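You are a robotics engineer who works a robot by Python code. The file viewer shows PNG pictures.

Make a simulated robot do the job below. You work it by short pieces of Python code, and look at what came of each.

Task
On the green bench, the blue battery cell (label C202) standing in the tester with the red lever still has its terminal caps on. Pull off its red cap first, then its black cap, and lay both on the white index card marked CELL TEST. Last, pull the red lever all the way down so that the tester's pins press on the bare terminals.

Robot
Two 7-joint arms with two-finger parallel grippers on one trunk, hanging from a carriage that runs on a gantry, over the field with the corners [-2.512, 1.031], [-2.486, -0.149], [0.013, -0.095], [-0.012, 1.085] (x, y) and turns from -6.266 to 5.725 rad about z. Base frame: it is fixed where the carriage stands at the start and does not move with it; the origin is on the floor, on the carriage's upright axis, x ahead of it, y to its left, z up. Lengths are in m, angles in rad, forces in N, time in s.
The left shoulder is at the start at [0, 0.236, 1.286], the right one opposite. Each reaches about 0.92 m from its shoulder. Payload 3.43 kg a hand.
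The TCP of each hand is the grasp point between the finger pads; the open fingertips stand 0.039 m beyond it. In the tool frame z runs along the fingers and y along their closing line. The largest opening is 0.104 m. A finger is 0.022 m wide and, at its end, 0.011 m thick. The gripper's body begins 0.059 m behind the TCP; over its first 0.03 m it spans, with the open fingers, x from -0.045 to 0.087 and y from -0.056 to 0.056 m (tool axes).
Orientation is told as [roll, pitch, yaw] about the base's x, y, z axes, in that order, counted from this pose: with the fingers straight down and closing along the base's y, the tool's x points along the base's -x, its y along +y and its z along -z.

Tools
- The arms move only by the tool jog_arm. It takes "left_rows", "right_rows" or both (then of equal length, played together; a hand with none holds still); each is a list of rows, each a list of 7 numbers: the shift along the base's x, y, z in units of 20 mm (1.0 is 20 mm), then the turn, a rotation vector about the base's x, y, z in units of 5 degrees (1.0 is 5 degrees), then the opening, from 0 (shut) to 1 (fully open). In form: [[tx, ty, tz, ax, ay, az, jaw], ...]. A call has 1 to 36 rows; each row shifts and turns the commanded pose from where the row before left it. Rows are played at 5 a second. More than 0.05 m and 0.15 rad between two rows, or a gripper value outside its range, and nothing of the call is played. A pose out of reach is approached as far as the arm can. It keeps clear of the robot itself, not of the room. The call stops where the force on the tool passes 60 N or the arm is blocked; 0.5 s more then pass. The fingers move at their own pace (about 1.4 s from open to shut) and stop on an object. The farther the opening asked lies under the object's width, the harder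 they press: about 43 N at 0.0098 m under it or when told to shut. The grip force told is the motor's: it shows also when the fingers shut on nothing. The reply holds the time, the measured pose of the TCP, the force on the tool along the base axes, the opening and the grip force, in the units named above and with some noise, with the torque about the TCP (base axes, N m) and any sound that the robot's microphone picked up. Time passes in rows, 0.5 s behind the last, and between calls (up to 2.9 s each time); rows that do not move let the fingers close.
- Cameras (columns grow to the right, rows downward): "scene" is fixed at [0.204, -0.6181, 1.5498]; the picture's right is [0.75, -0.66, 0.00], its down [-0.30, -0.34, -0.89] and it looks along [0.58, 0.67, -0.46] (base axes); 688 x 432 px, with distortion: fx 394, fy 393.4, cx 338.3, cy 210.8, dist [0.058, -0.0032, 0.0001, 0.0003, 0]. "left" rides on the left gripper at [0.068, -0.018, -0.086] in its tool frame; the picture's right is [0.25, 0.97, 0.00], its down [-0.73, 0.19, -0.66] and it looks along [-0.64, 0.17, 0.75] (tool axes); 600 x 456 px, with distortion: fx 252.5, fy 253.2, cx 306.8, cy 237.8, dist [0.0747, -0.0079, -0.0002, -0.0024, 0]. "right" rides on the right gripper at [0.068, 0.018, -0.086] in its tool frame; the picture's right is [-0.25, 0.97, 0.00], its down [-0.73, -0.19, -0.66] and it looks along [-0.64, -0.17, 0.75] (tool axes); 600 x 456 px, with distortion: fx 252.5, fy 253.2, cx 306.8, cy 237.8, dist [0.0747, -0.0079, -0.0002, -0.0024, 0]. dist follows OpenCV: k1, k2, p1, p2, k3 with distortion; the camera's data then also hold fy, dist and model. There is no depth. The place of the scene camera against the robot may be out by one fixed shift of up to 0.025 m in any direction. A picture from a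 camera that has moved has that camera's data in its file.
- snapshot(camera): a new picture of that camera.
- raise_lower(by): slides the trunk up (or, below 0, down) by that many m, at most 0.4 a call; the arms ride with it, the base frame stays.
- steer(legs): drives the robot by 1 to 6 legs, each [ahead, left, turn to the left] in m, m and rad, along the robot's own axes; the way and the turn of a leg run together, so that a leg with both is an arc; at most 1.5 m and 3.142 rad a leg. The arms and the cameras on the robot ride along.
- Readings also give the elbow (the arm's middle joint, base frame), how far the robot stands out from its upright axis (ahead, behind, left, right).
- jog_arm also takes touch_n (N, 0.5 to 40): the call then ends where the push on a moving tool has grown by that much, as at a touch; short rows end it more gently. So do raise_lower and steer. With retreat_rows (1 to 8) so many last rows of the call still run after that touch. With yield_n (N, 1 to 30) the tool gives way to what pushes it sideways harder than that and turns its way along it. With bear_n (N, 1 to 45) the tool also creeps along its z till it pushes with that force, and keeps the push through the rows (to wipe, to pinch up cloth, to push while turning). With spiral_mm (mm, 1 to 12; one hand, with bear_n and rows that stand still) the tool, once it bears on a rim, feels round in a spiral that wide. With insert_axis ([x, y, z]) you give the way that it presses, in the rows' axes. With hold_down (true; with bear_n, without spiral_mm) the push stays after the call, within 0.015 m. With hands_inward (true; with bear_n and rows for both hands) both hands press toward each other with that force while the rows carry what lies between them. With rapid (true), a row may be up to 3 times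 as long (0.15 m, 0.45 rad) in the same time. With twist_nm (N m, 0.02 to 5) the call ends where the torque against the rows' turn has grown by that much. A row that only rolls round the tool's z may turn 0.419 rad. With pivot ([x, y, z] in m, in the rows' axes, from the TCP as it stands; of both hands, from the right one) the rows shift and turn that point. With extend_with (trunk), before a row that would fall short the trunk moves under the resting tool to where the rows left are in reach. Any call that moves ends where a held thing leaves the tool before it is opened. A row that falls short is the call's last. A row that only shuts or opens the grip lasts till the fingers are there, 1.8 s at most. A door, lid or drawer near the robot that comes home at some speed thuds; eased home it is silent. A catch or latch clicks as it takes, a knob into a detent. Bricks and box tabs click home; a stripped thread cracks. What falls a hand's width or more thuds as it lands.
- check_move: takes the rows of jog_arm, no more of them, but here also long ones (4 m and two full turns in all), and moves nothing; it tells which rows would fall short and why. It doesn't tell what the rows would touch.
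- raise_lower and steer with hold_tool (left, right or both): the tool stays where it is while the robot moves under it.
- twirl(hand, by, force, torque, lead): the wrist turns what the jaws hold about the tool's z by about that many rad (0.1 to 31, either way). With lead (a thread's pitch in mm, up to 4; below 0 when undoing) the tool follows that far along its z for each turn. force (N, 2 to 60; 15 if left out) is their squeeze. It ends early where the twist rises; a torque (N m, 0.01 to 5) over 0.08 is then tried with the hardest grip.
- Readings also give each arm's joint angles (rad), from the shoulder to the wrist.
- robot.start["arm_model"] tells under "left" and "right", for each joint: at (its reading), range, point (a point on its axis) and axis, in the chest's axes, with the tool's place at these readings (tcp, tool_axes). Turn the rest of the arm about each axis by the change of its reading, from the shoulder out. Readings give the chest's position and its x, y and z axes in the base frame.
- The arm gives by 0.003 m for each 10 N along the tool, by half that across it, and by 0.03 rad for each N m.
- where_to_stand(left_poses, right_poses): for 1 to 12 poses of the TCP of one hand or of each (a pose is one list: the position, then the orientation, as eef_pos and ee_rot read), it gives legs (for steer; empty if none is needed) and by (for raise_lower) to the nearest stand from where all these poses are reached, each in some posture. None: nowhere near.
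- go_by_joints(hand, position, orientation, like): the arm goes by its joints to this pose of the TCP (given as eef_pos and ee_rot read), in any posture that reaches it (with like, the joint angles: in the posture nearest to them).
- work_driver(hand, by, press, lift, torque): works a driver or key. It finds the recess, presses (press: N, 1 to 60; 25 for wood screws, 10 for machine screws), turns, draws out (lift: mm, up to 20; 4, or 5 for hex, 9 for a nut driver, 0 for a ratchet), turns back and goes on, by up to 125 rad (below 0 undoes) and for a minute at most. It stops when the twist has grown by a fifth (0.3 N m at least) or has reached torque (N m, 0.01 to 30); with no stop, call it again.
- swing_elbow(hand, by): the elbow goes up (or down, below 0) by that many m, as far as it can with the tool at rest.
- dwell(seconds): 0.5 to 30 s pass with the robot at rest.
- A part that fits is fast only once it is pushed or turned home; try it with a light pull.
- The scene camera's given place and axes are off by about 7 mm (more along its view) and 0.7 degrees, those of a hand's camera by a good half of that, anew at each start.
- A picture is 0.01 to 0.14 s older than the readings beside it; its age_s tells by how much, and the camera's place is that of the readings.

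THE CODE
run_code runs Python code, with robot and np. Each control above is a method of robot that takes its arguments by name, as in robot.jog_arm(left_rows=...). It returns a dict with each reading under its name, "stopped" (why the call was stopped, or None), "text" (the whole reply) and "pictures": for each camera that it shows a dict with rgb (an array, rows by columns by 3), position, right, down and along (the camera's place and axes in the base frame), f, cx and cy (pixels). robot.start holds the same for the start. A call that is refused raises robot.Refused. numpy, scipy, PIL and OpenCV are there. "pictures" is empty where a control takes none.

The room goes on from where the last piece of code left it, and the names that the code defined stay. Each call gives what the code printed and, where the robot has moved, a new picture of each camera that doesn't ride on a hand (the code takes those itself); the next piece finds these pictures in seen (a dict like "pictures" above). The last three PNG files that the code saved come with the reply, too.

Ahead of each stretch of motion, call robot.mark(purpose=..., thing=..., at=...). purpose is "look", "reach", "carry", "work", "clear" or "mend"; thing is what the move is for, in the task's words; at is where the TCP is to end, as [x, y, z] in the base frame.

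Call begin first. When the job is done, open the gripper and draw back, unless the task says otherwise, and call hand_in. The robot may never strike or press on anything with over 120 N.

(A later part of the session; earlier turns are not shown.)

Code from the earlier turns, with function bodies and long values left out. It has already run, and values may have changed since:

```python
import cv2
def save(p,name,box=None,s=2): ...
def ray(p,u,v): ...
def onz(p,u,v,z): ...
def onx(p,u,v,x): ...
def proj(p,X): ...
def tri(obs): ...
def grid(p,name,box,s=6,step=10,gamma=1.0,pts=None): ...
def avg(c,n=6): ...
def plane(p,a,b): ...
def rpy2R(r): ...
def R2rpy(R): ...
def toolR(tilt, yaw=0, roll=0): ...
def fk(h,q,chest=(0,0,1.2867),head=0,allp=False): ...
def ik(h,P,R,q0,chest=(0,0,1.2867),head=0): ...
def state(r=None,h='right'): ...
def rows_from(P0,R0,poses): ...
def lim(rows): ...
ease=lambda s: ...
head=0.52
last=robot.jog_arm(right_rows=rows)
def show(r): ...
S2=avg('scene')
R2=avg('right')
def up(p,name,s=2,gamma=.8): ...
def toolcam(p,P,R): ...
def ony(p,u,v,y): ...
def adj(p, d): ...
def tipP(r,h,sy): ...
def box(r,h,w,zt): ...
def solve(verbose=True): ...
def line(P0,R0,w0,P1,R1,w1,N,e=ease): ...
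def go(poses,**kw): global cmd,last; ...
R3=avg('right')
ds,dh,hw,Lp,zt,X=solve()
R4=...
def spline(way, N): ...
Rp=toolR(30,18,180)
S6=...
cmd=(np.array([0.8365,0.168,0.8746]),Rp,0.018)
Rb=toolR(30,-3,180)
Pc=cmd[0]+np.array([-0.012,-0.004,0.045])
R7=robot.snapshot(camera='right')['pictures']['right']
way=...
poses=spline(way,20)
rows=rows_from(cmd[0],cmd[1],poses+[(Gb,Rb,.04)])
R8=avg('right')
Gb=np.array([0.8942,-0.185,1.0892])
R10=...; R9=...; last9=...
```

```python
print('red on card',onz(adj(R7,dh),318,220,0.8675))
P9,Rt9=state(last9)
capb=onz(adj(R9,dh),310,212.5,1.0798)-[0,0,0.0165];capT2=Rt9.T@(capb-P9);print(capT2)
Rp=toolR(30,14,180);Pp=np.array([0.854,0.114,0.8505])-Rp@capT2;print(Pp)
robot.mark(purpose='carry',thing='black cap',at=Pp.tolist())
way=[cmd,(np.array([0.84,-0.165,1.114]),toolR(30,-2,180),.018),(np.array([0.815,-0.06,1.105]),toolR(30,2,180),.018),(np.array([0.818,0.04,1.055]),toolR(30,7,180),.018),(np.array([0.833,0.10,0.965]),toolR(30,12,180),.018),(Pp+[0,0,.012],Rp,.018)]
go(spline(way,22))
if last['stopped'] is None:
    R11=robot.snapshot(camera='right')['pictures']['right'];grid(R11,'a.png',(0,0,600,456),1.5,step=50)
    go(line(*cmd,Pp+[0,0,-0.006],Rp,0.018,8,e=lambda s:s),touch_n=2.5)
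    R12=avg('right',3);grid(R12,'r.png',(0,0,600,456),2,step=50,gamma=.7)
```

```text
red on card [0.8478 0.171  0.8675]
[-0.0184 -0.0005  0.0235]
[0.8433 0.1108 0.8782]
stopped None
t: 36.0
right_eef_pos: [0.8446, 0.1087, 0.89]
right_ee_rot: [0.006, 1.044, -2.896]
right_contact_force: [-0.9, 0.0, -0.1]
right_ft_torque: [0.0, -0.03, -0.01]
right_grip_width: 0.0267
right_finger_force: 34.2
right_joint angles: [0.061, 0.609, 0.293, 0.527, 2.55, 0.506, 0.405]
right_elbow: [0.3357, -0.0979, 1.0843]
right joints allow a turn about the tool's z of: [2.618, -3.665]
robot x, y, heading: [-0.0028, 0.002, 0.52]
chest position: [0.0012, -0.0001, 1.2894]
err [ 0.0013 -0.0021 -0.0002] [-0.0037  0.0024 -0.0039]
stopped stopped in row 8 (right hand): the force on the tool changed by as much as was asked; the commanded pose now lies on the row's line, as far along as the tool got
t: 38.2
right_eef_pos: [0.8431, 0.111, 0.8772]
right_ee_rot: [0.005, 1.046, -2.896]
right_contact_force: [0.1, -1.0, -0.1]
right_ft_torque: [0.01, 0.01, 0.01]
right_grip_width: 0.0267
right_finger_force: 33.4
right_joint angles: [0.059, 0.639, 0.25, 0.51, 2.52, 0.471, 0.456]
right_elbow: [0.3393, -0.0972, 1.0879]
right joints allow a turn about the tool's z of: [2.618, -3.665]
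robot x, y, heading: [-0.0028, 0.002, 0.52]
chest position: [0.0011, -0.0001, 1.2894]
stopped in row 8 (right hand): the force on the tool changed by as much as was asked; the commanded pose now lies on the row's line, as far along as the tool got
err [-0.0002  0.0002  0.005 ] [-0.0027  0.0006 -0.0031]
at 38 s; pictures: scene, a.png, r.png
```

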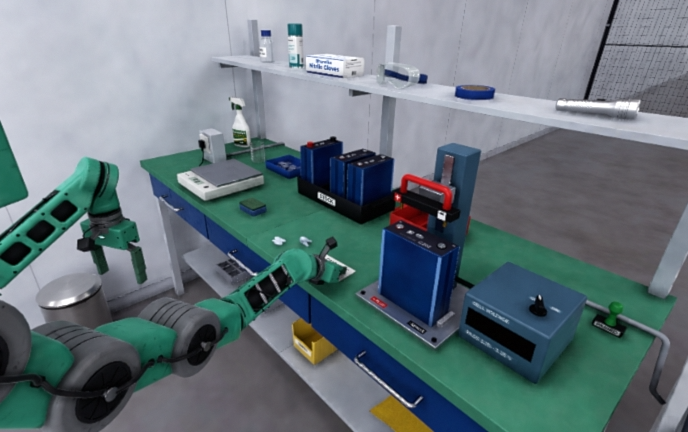

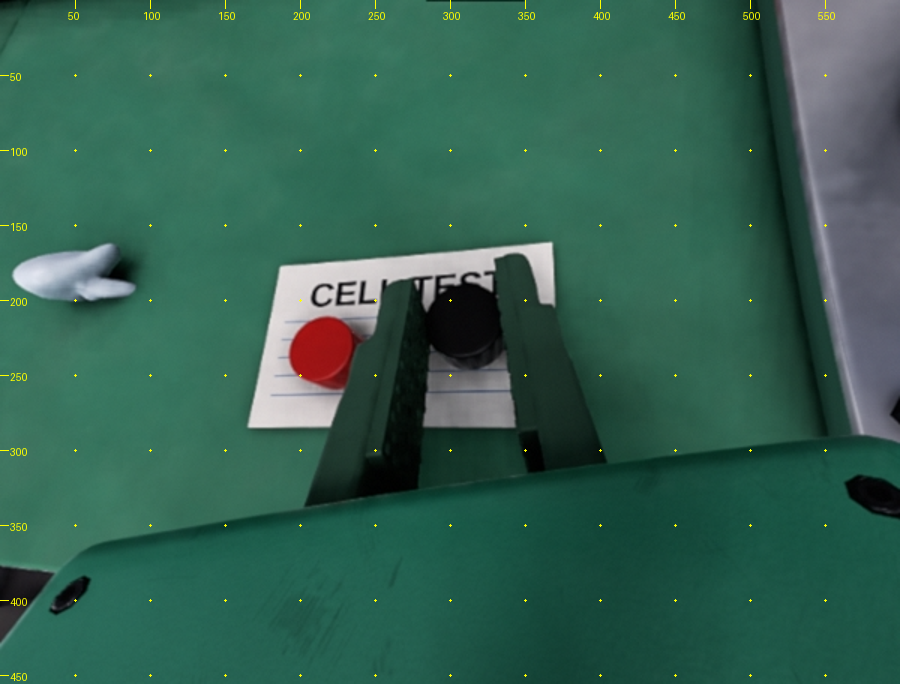

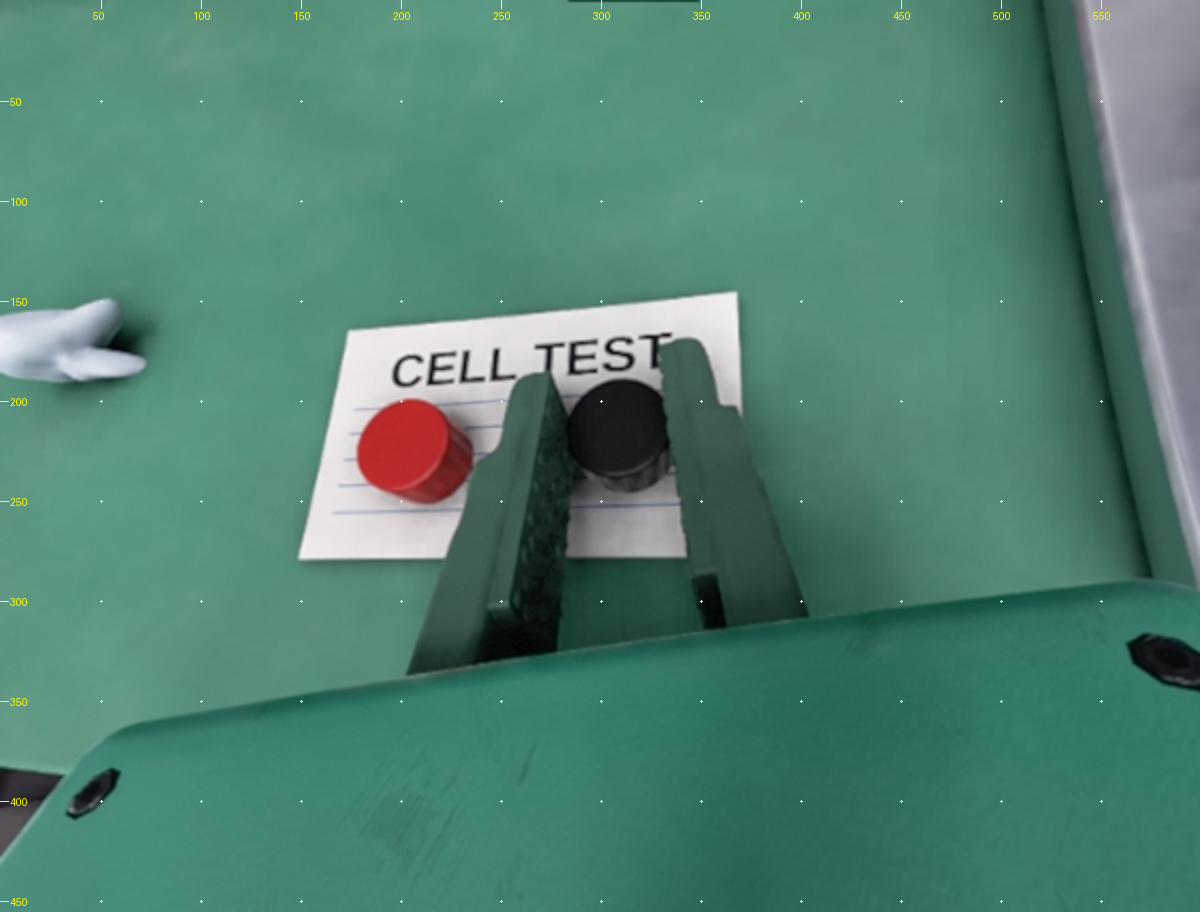

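```python
Sa=adj(S2,ds)
print('footL',tri([(Sa,403,191.3),(adj(R3,dh),240,12),(adj(R4,dh),198,0)]))
print('footR',tri([(Sa,446.3,207.7),(adj(R10,dh),246,103),(adj(R8,dh),223,12)]))
print('block corner',tri([(Sa,440.3,193.7),(adj(R10,dh),68,20)]))
print('bar corner',tri([(Sa,451,214.3),(adj(R10,dh),357,133),(adj(R8,dh),326,33)]))
print('pinR',tri([(Sa,443.8,226.3),(adj(R8,dh),283.5,133),(adj(R9,dh),288,168)]))
for uv in [(410,177),(425,182),(440,186.8),(425,179),(425,185.2)]: print(uv,onx(Sa,*uv,0.905))
print('terminal',tri([(adj(S6,ds),399.7,226),(adj(R8,dh),131,239),(adj(R10,dh),134.5,280)]))
print('column',onx(Sa,437.3,148,0.966),onx(Sa,465.5,156,0.967))
grid(avg('scene'),'a.png',(370,135,490,265),8,gamma=.6)
```

```text
footL (array([ 0.9066, -0.0641,  1.1617]), [0.0012650016945688644, 0.0004895026058127673, 0.0008127473675448554])
footR (array([ 0.9107, -0.1837,  1.1612]), [0.0006711038823985581, 0.00029136783544701393, 0.0004447091821676082])
block corner (array([ 0.9197, -0.1574,  1.1826]), [0.0002991307684712425, 0.00029913076847121065])
bar corner (array([ 0.8921, -0.2087,  1.1604]), [0.00029768279261013097, 0.00040385757213399896, 0.00036660235462357226])
pinR (array([ 0.9079, -0.1858,  1.116 ]), [0.00015493949405619232, 0.0007838117550856473, 0.0007466342906587795])
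(410, 177) [ 0.905  -0.0815  1.2029]
(425, 182) [ 0.905  -0.1243  1.204 ]
(440, 186.8) [ 0.905  -0.1642  1.2055]
(425, 179) [ 0.905  -0.1233  1.2109]
(425, 185.2) [ 0.905  -0.1253  1.1966]
terminal (array([ 0.9051, -0.0628,  1.0672]), [0.002044269592694893, 0.0007333375153355333, 0.0013129338560268166])
column [ 0.966  -0.1032  1.265 ] [ 0.967  -0.1759  1.2645]
at 38 s; pictures: a.png
```

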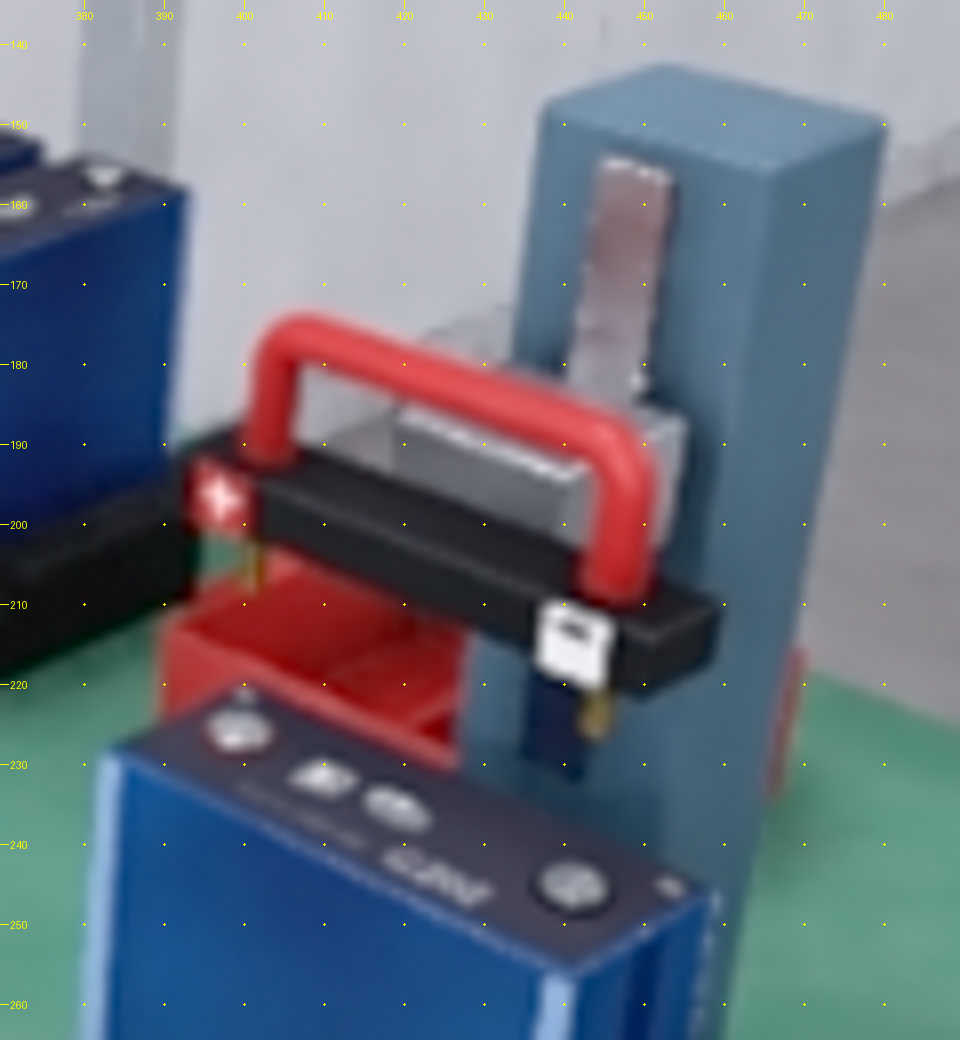

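```python
cmd=(np.array([Pp[0],Pp[1],0.8772]),Rp,0.018)
Pc=cmd[0]+np.array([-0.012,-0.003,0.045])
Rl=toolR(5,1,90);Hc=np.array([0.907,-0.124,1.203]);Gl=Hc-0.017*Rl[:,2]
way=[(Pc,Rp,.038),(np.array([0.82,0.075,1.03]),toolR(23,11,158),.036),(np.array([0.815,-0.03,1.155]),toolR(13,5,120),.033),(np.array([0.825,-0.105,1.202]),toolR(7,2,96),.032),(Gl-0.035*Rl[:,2],Rl,.032)]
poses=spline(way,22);rows=rows_from(cmd[0],cmd[1],[way[0]]+poses+[(Gl,Rl,.03),(Gl-[0,0,.03],Rl,.03),(Gl-[0,0,.065],Rl,.03)]);print(lim(rows))
ck=robot.check_move(right_rows=rows)['text'];print(ck)
robot.mark(purpose='clear',thing='black cap',at=Pc.tolist())
go([(cmd[0],Rp,0.038)]+line(cmd[0],Rp,.038,Pc,Rp,.038,4))
R13=robot.snapshot(camera='right')['pictures']['right'];grid(R13,'a.png',(0,0,600,456),1.5,step=50)
if ck.startswith('every row') and last['stopped'] is None:
    robot.mark(purpose='reach',thing='red lever',at=Gl.tolist())
    go(poses)
    last14=last;R14=avg('right');S14=avg('scene')
    hp=[Hc+[-.017*d,d,0] for d in (-.04,-.02,0,.02,.04)]
    grid(adj(R14,dh),'r.png',(0,0,600,456),2,step=50,gamma=.7,pts=hp)
    grid(adj(S14,ds),'b.png',(370,135,490,265),8,gamma=.6,pts=hp)
```

```text
(26, np.float64(0.04666904755831217), np.float64(0.10158457751750596))
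every row is in reach
stopped None
t: 40.1
right_eef_pos: [0.8304, 0.1075, 0.922]
right_ee_rot: [0.005, 1.046, -2.896]
right_contact_force: [0.3, 0.2, 0.6]
right_ft_torque: [-0.02, 0.0, 0.0]
right_grip_width: 0.0382
right_finger_force: 0.0
right_joint angles: [0.052, 0.452, 0.45, 0.651, 2.597, 0.641, 0.276]
right_elbow: [0.3154, -0.105, 1.0733]
right joints allow a turn about the tool's z of: [2.793, -3.491]
robot x, y, heading: [-0.0028, 0.002, 0.52]
chest position: [0.001, -0.0001, 1.2894]
err [-0.0009 -0.0003 -0.0002] [-0.0027  0.0006 -0.0031]
stopped None
t: 45.0
right_eef_pos: [0.8557, -0.1251, 1.2076]
right_ee_rot: [1.478, 0.001, -1.55]
right_contact_force: [0.7, -1.0, 0.5]
right_ft_torque: [0.03, 0.03, 0.0]
right_grip_width: 0.0319
right_finger_force: 0.0
right_joint angles: [0.377, 0.113, 0.972, 0.963, 2.747, 0.675, -1.546]
right_elbow: [0.2931, -0.1781, 1.0876]
right joints allow a turn about the tool's z of: [4.538, -1.571]
robot x, y, heading: [-0.0028, 0.002, 0.52]
chest position: [0.0009, -0.0001, 1.2894]
err [ 0.0005 -0.0002  0.0001] [0.0009 0.0055 0.0033]
at 45 s; pictures: scene, a.png, r.png, b.png
```

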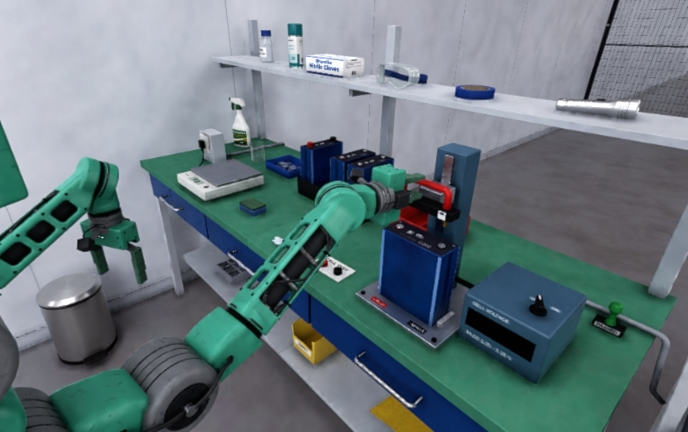

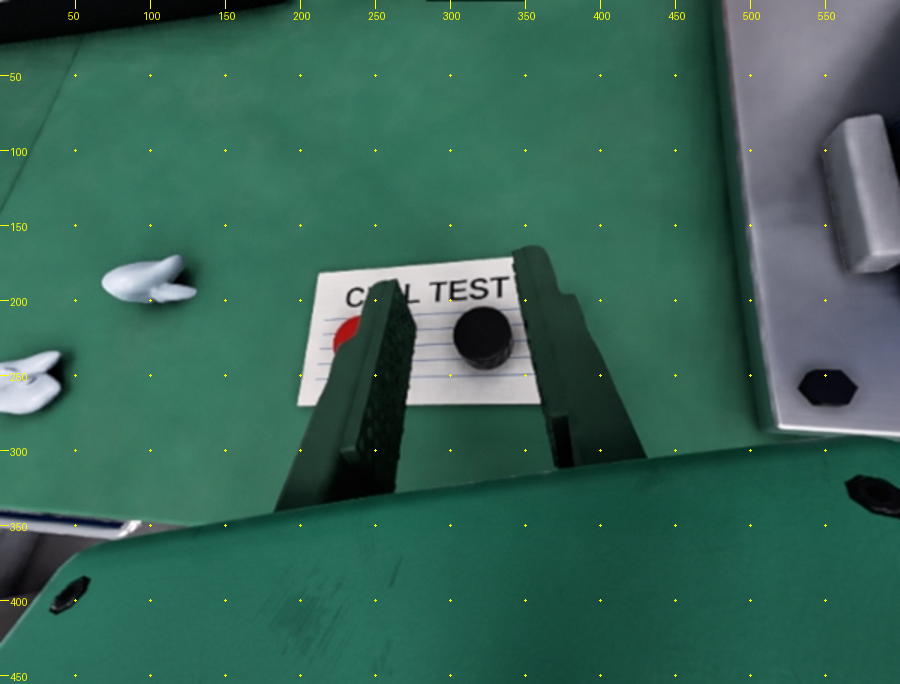

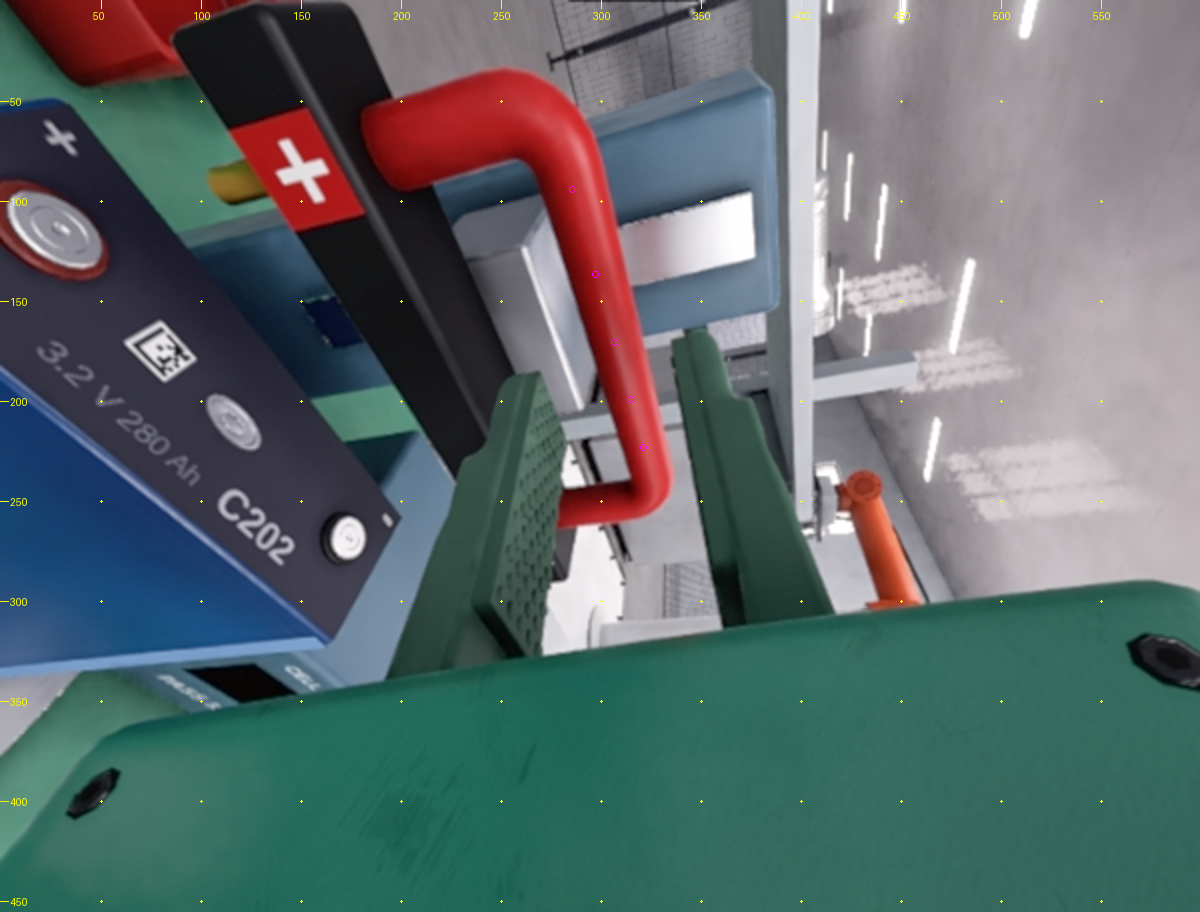

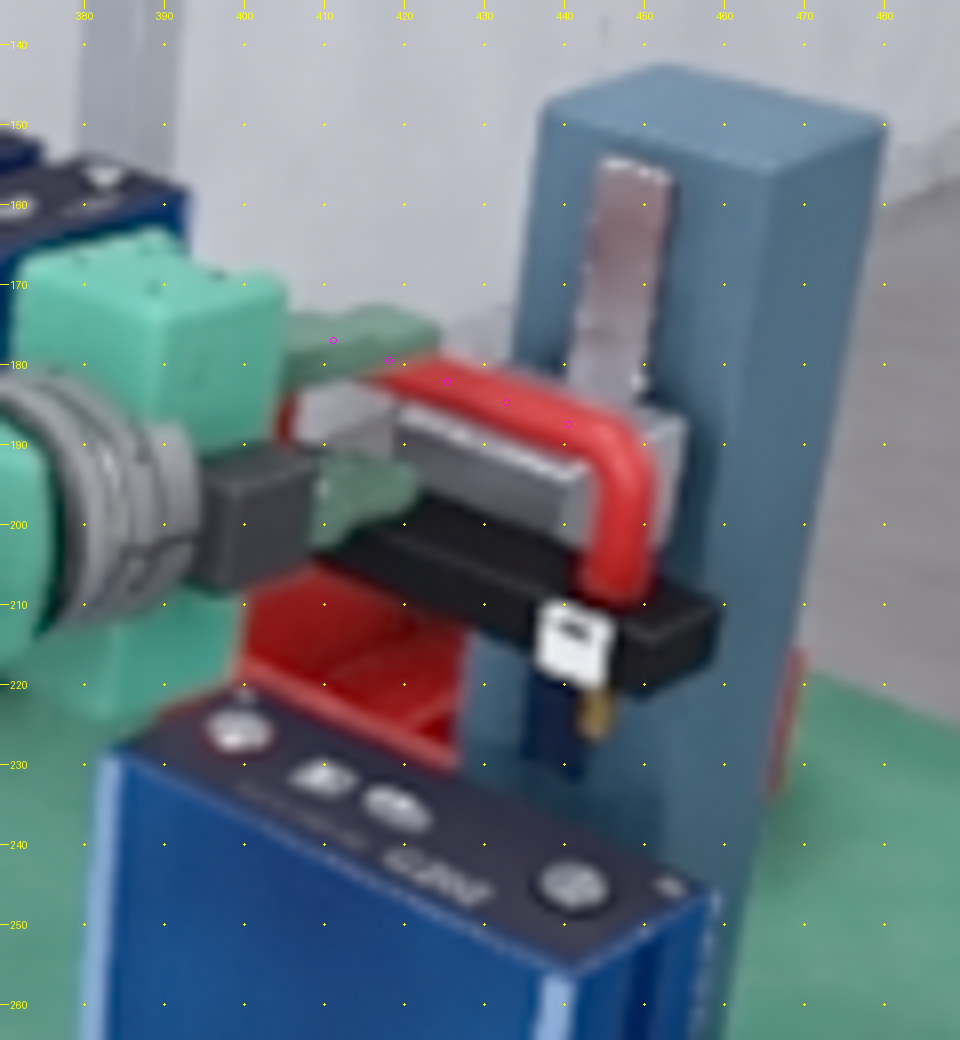

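```python
Ra=adj(R14,dh)
print('block corner',tri([(Sa,440.3,193.7),(adj(R10,dh),68,20),(Ra,290,203)]),tri([(Sa,419.5,185.7),(Ra,262,124)]))
print('handle',onx(Ra,307.5,170,.906),'pin',tri([(Ra,109,93),(adj(R3,dh),287,135),(adj(R2,dh),273,44.5)]))
print('terminals',tri([(Ra,29,113),(adj(R8,dh),131,239),(adj(R10,dh),134.5,280)]),tri([(Ra,174,268),(Sa,441.2,244.8)]))
Gl=np.array([0.8895,-0.1243,1.2052])
robot.mark(purpose='reach',thing='red lever',at=Gl.tolist())
go(line(*cmd,Gl,Rl,0.032,7),touch_n=5)
if last['stopped'] is None:
    go([(Gl,Rl,0.003)])
last15=last;R15=avg('right',3);S15=avg('scene',3)
grid(adj(R15,dh),'r.png',(0,0,600,456),2,step=50,gamma=.7)
grid(adj(S15,ds),'b.png',(370,135,490,265),8,gamma=.6)
```

```text
block corner (array([ 0.9246, -0.1543,  1.1805]), [0.0004948240629342723, 0.0003030688309679105, 0.000354777550308909]) (array([ 0.9224, -0.0979,  1.1815]), [7.22096752070945e-05, 7.220967520778484e-05])
handle [ 0.906  -0.1231  1.2037] pin (array([ 0.901 , -0.0642,  1.1211]), [0.0014949173315898876, 0.000326198988975249, 0.00165647616611358])
terminals (array([ 0.9036, -0.0653,  1.0714]), [0.000502488199605398, 0.0007119517701914673, 0.000227895596565614]) (array([ 0.9064, -0.1875,  1.0695]), [0.0008058500157700095, 0.0008058500157695336])
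stopped None
t: 47.0
right_eef_pos: [0.8907, -0.1243, 1.2057]
right_ee_rot: [1.478, 0.001, -1.55]
right_contact_force: [0.0, -0.4, -0.4]
right_ft_torque: [0.0, -0.02, 0.03]
right_grip_width: 0.0319
right_finger_force: 0.0
right_joint angles: [0.386, 0.272, 0.888, 0.838, 2.759, 0.614, -1.52]
right_elbow: [0.3204, -0.1783, 1.1028]
right joints allow a turn about the tool's z of: [4.538, -1.571]
robot x, y, heading: [-0.0028, 0.002, 0.52]
chest position: [0.0011, -0.0002, 1.2894]
err [0.0012 0.     0.0005] [0.0009 0.0055 0.0033]
stopped None
t: 48.7
right_eef_pos: [0.8903, -0.1244, 1.2052]
right_ee_rot: [1.477, 0.006, -1.551]
right_contact_force: [2.7, -1.2, 0.5]
right_mean force: [0.87, -0.08, -0.15]
right_ft_torque: [0.13, 0.01, -0.24]
right_grip_width: 0.0162
right_finger_force: 42.9
right_joint angles: [0.386, 0.272, 0.888, 0.836, 2.759, 0.614, -1.517]
right_elbow: [0.3204, -0.1783, 1.1028]
right joints allow a turn about the tool's z of: [4.538, -1.571]
robot x, y, heading: [-0.0028, 0.002, 0.52]
chest position: [0.0009, -0.0002, 1.2894]
err [ 0.0008 -0.0001  0.    ] [0.0059 0.0066 0.0024]
at 49 s; pictures: scene, r.png, b.png
```

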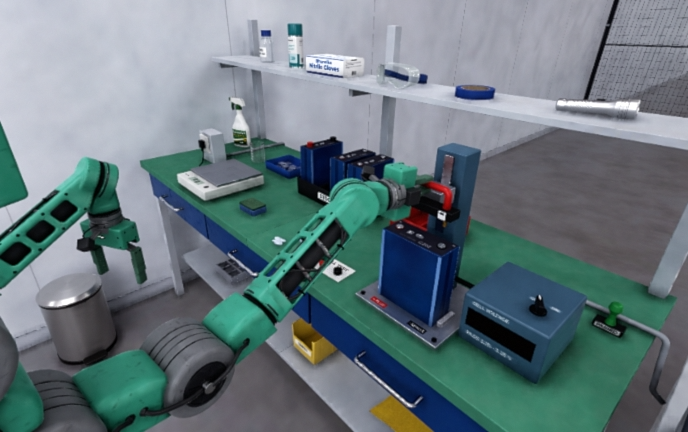

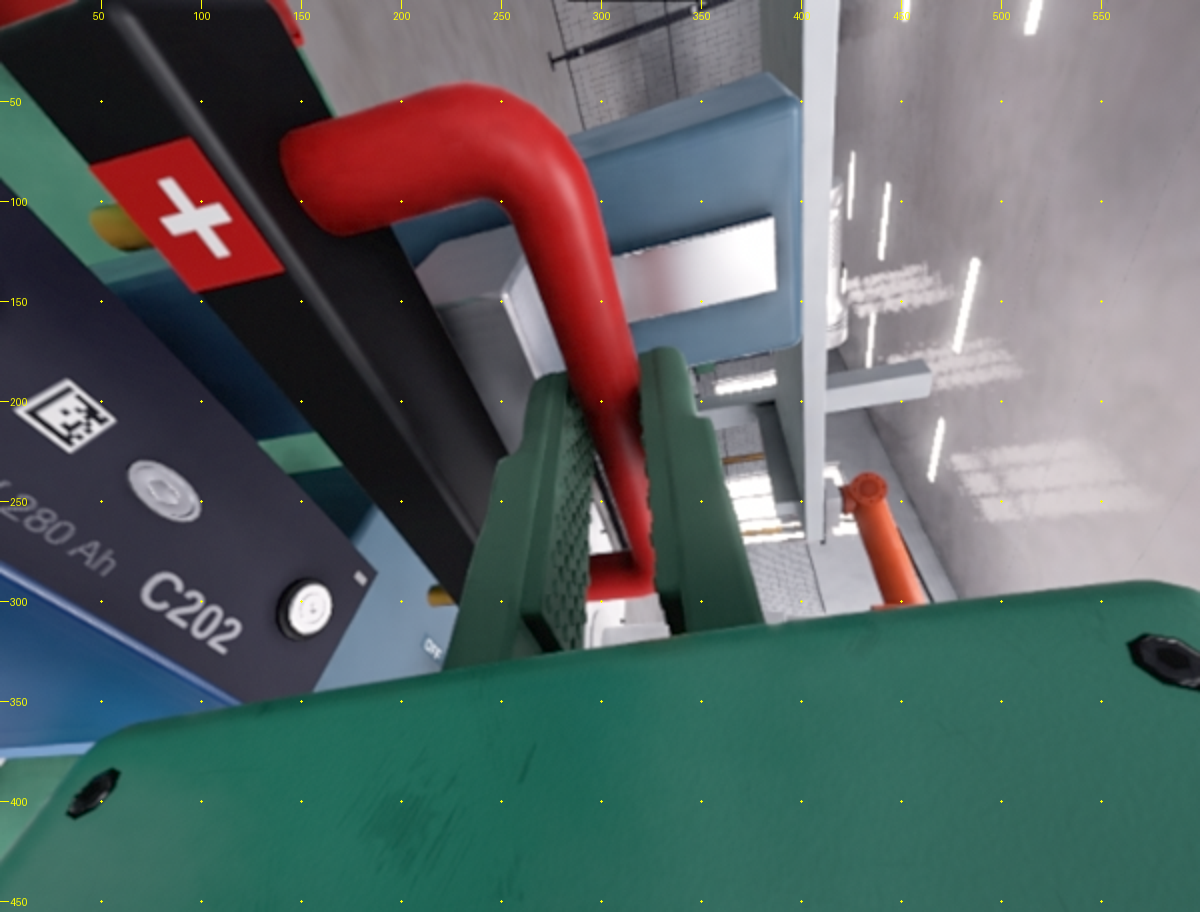

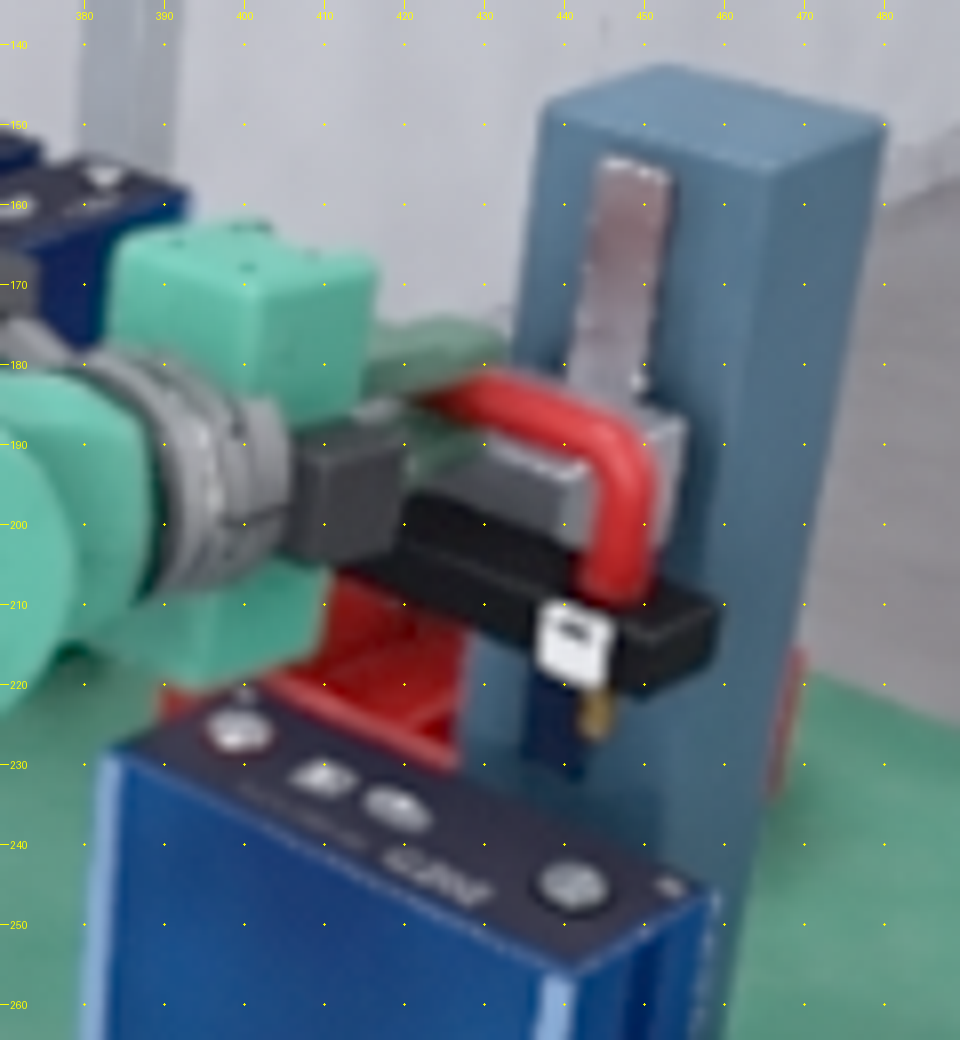

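```python
robot.mark(purpose='work',thing='red lever',at=(Gl-[0,0,0.05]).tolist())
go(line(*cmd,Gl-[0,0,0.060],Rl,0.003,16,e=lambda s:s),touch_n=22)
last16=last;R16=avg('right',3);S16=avg('scene',3)
grid(adj(R16,dh),'r.png',(0,0,600,456),2,step=50,gamma=.7)
grid(adj(S16,ds),'b.png',(370,135,490,265),8,gamma=.6)
```

```text
stopped None
t: 52.5
right_eef_pos: [0.8909, -0.1245, 1.1563]
right_ee_rot: [1.494, 0.006, -1.552]
right_contact_force: [1.3, 2.3, 7.4]
right_ft_torque: [0.18, -0.03, -0.02]
right_grip_width: 0.0162
right_finger_force: 42.6
right_joint angles: [0.386, 0.227, 0.824, 0.85, 2.738, 0.489, -1.422]
right_elbow: [0.3088, -0.1822, 1.0827]
right joints allow a turn about the tool's z of: [4.363, -2.094]
robot x, y, heading: [-0.0028, 0.002, 0.52]
chest position: [0.0013, 0.0001, 1.2901]
err [ 0.0014 -0.0002  0.0111] [ 0.0062 -0.0104  0.0013]
at 52 s; pictures: scene, r.png, b.png
```

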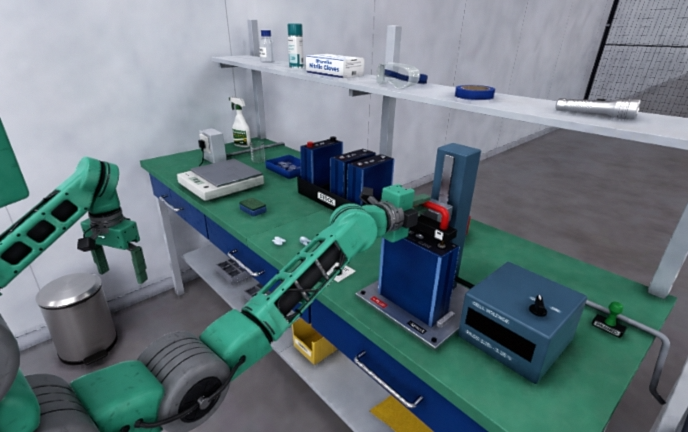

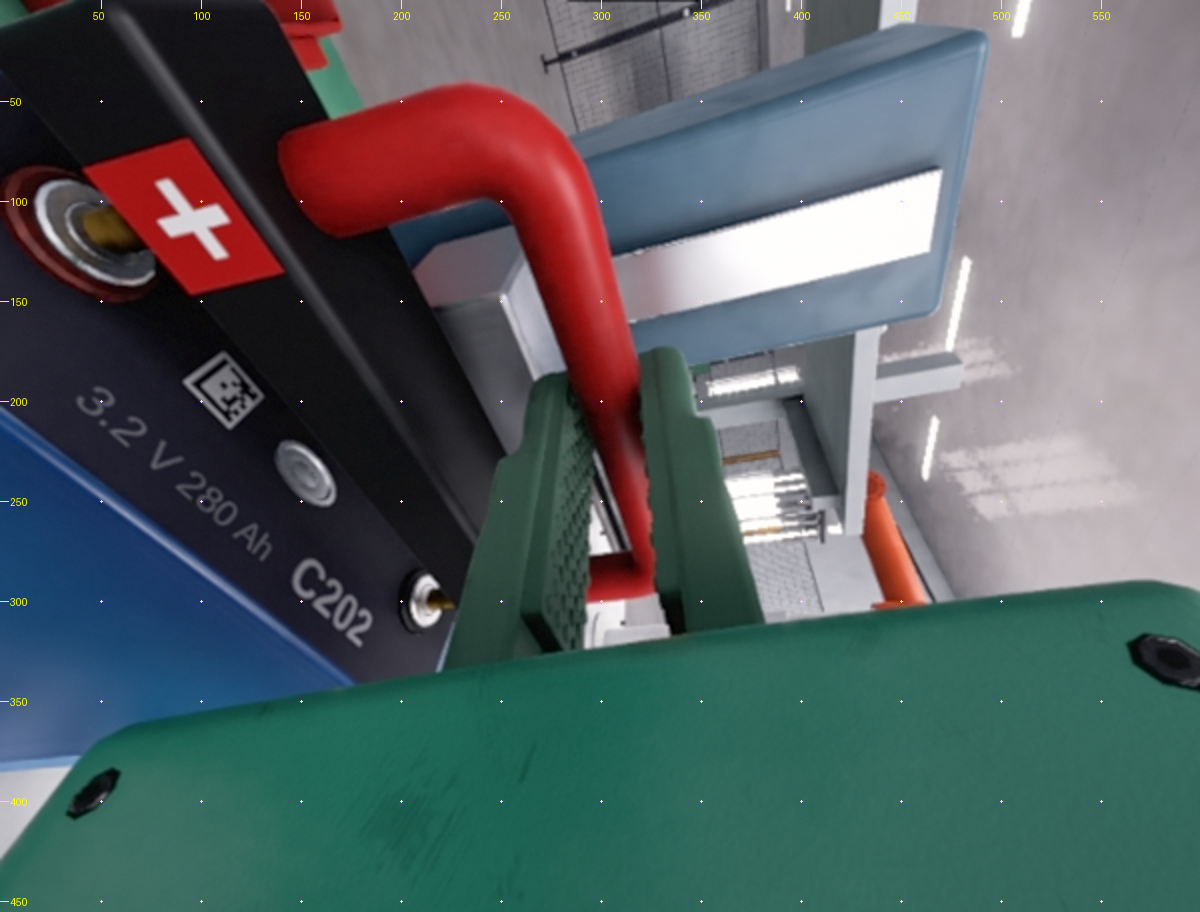

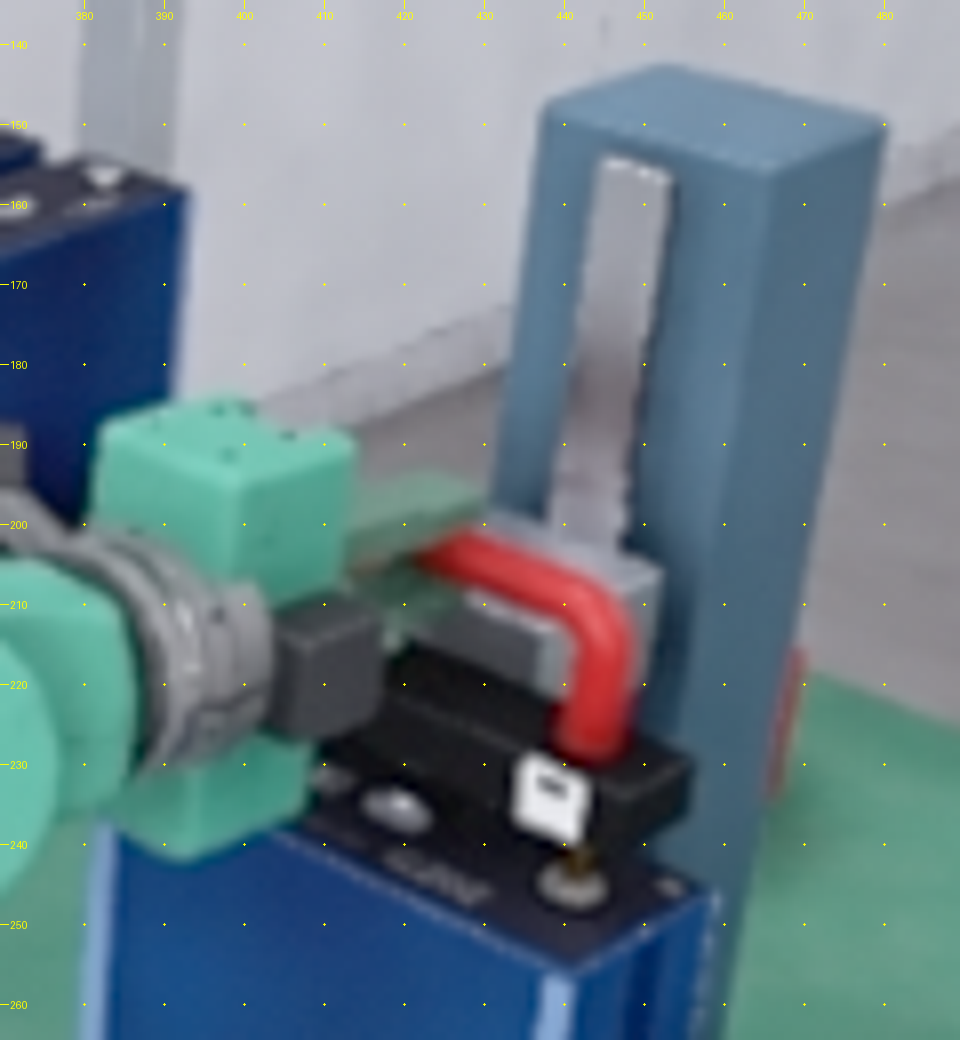

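```python
print(fk('right',last['right_joint angles'],np.array(last['chest position']),head)[0])
robot.mark(purpose='work',thing='red lever',at=[0.8905,-0.1245,1.154])
go(line(*cmd,cmd[0]-[0,0,0.010],Rl,0.003,4,e=lambda s:s),touch_n=15)
last17=last;R17=avg('right',3);S17=avg('scene',3)
grid(adj(R17,dh),'r.png',(0,0,600,456),2,step=50,gamma=.7)
grid(adj(S17,ds),'b.png',(370,135,490,265),8,gamma=.6)
```

```text
[ 0.8911 -0.125   1.1549]
stopped None
t: 53.6
right_eef_pos: [0.89, -0.1241, 1.15]
right_ee_rot: [1.502, 0.007, -1.553]
right_contact_force: [0.9, 0.4, 9.3]
right_ft_torque: [0.2, -0.07, 0.15]
right_grip_width: 0.0162
right_finger_force: 42.7
right_joint angles: [0.384, 0.223, 0.813, 0.853, 2.719, 0.471, -1.395]
right_elbow: [0.309, -0.1774, 1.0811]
right joints allow a turn about the tool's z of: [4.363, -2.094]
robot x, y, heading: [-0.0028, 0.002, 0.52]
chest position: [0.0018, -0.0004, 1.2901]
err [0.0005 0.0002 0.0148] [ 0.0073 -0.0183  0.0003]
at 54 s; pictures: scene, r.png, b.png
```

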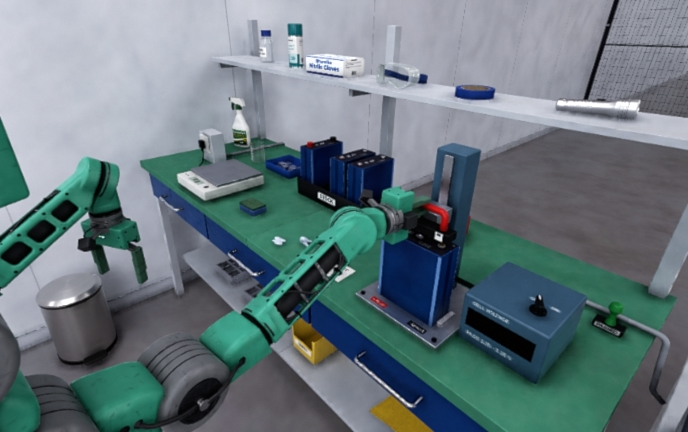

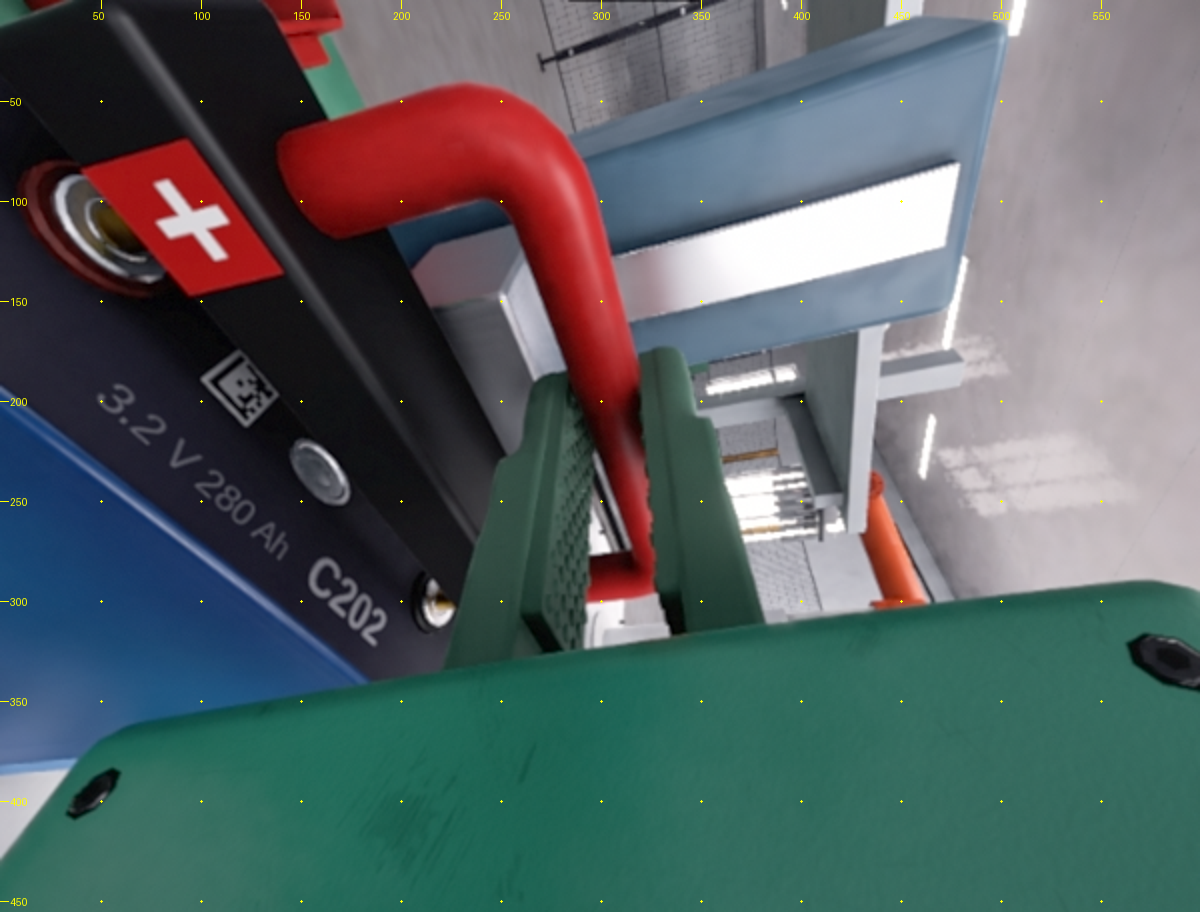

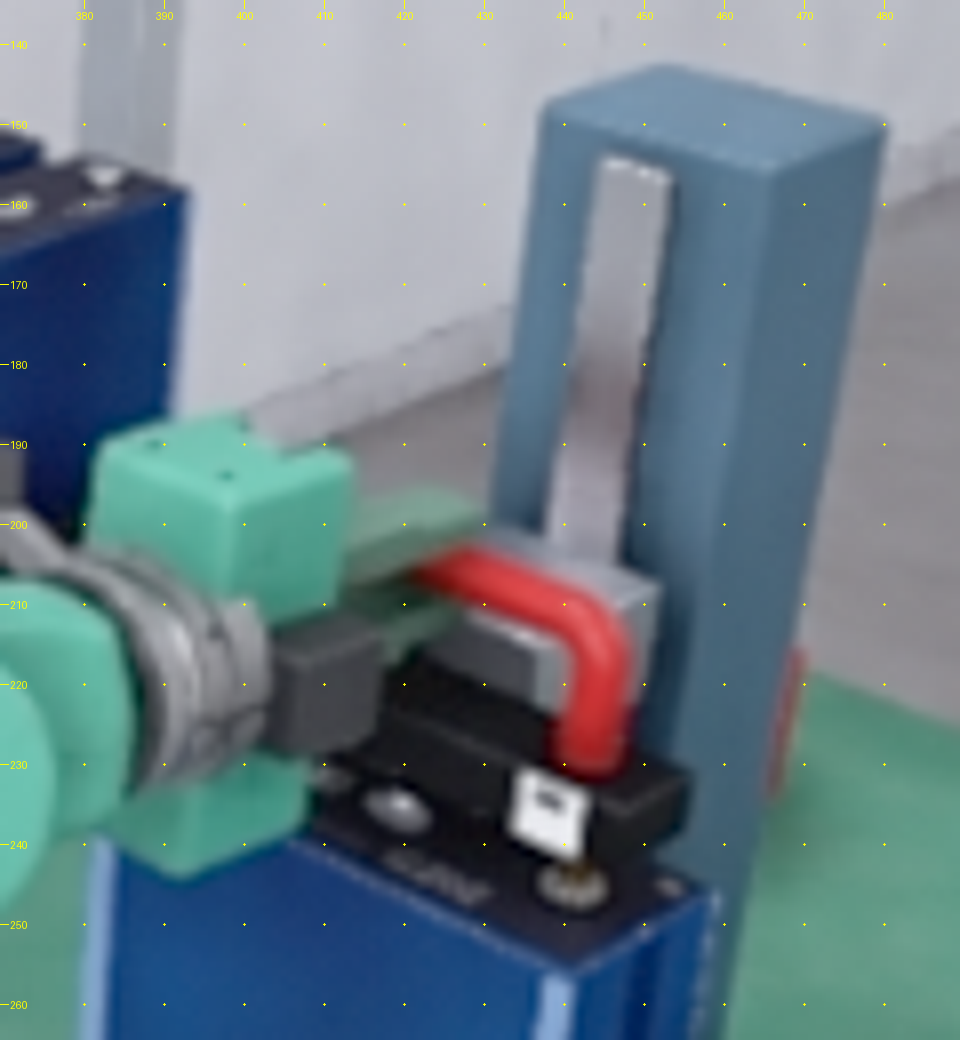

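```python
robot.mark(purpose='work',thing='red lever',at=[0.8905,-0.1245,1.147])
go(line(*cmd,cmd[0]-[0,0,0.014],Rl,0.003,5,e=lambda s:s),touch_n=15)
last18=last;R18=avg('right',3);S18=avg('scene',3)
grid(adj(R18,dh),'r.png',(0,0,600,456),2,step=50,gamma=.7)
grid(adj(S18,ds),'b.png',(370,135,490,265),8,gamma=.6)
def label(S):
    a=np.asarray(S['rgb'],float).min(2);b=cv2.blur(a,(7,7));sub=b[205:245,432:446];v,u=np.unravel_index(sub.argmax(),sub.shape);v+=205;u+=432
    w=np.clip(a[v-7:v+7,u-6:u+7]-120,0,None);vv,uu=np.mgrid[v-7:v+7,u-6:u+7];c=((w*uu).sum()/w.sum(),(w*vv).sum()/w.sum())
    return np.round(c,2),onx(Sa,*c,0.889)
for S in [S15,S16,S17,S18]:print(label(S))
```

```text
stopped stopped in row 5 (right hand): the force on the tool changed by as much as was asked; the commanded pose now lies on the row's line, as far along as the tool got
t: 55.4
right_eef_pos: [0.8901, -0.1241, 1.1495]
right_ee_rot: [1.517, 0.007, -1.556]
right_contact_force: [3.4, -0.1, -0.2]
right_ft_torque: [0.03, 0.03, -0.09]
right_grip_width: 0.0162
right_finger_force: 42.9
right_joint angles: [0.384, 0.229, 0.801, 0.857, 2.704, 0.447, -1.367]
right_elbow: [0.3097, -0.1782, 1.0806]
right joints allow a turn about the tool's z of: [4.363, -2.269]
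robot x, y, heading: [-0.0027, 0.002, 0.52]
chest position: [0.001, -0.0002, 1.2897]
stopped in row 5 (right hand): the force on the tool changed by as much as was asked; the commanded pose now lies on the row's line, as far along as the tool got
err [0.0006 0.0002 0.0283] [ 0.0075 -0.0334 -0.0028]
(array([441.17, 215.68]), array([ 0.889 , -0.1873,  1.1495]))
(array([438.38, 234.84]), array([ 0.889 , -0.1872,  1.1015]))
(array([438.23, 236.97]), array([ 0.889 , -0.1875,  1.0962]))
(array([438.33, 237.3 ]), array([ 0.889 , -0.1879,  1.0954]))
at 55 s; pictures: scene, r.png, b.png
```

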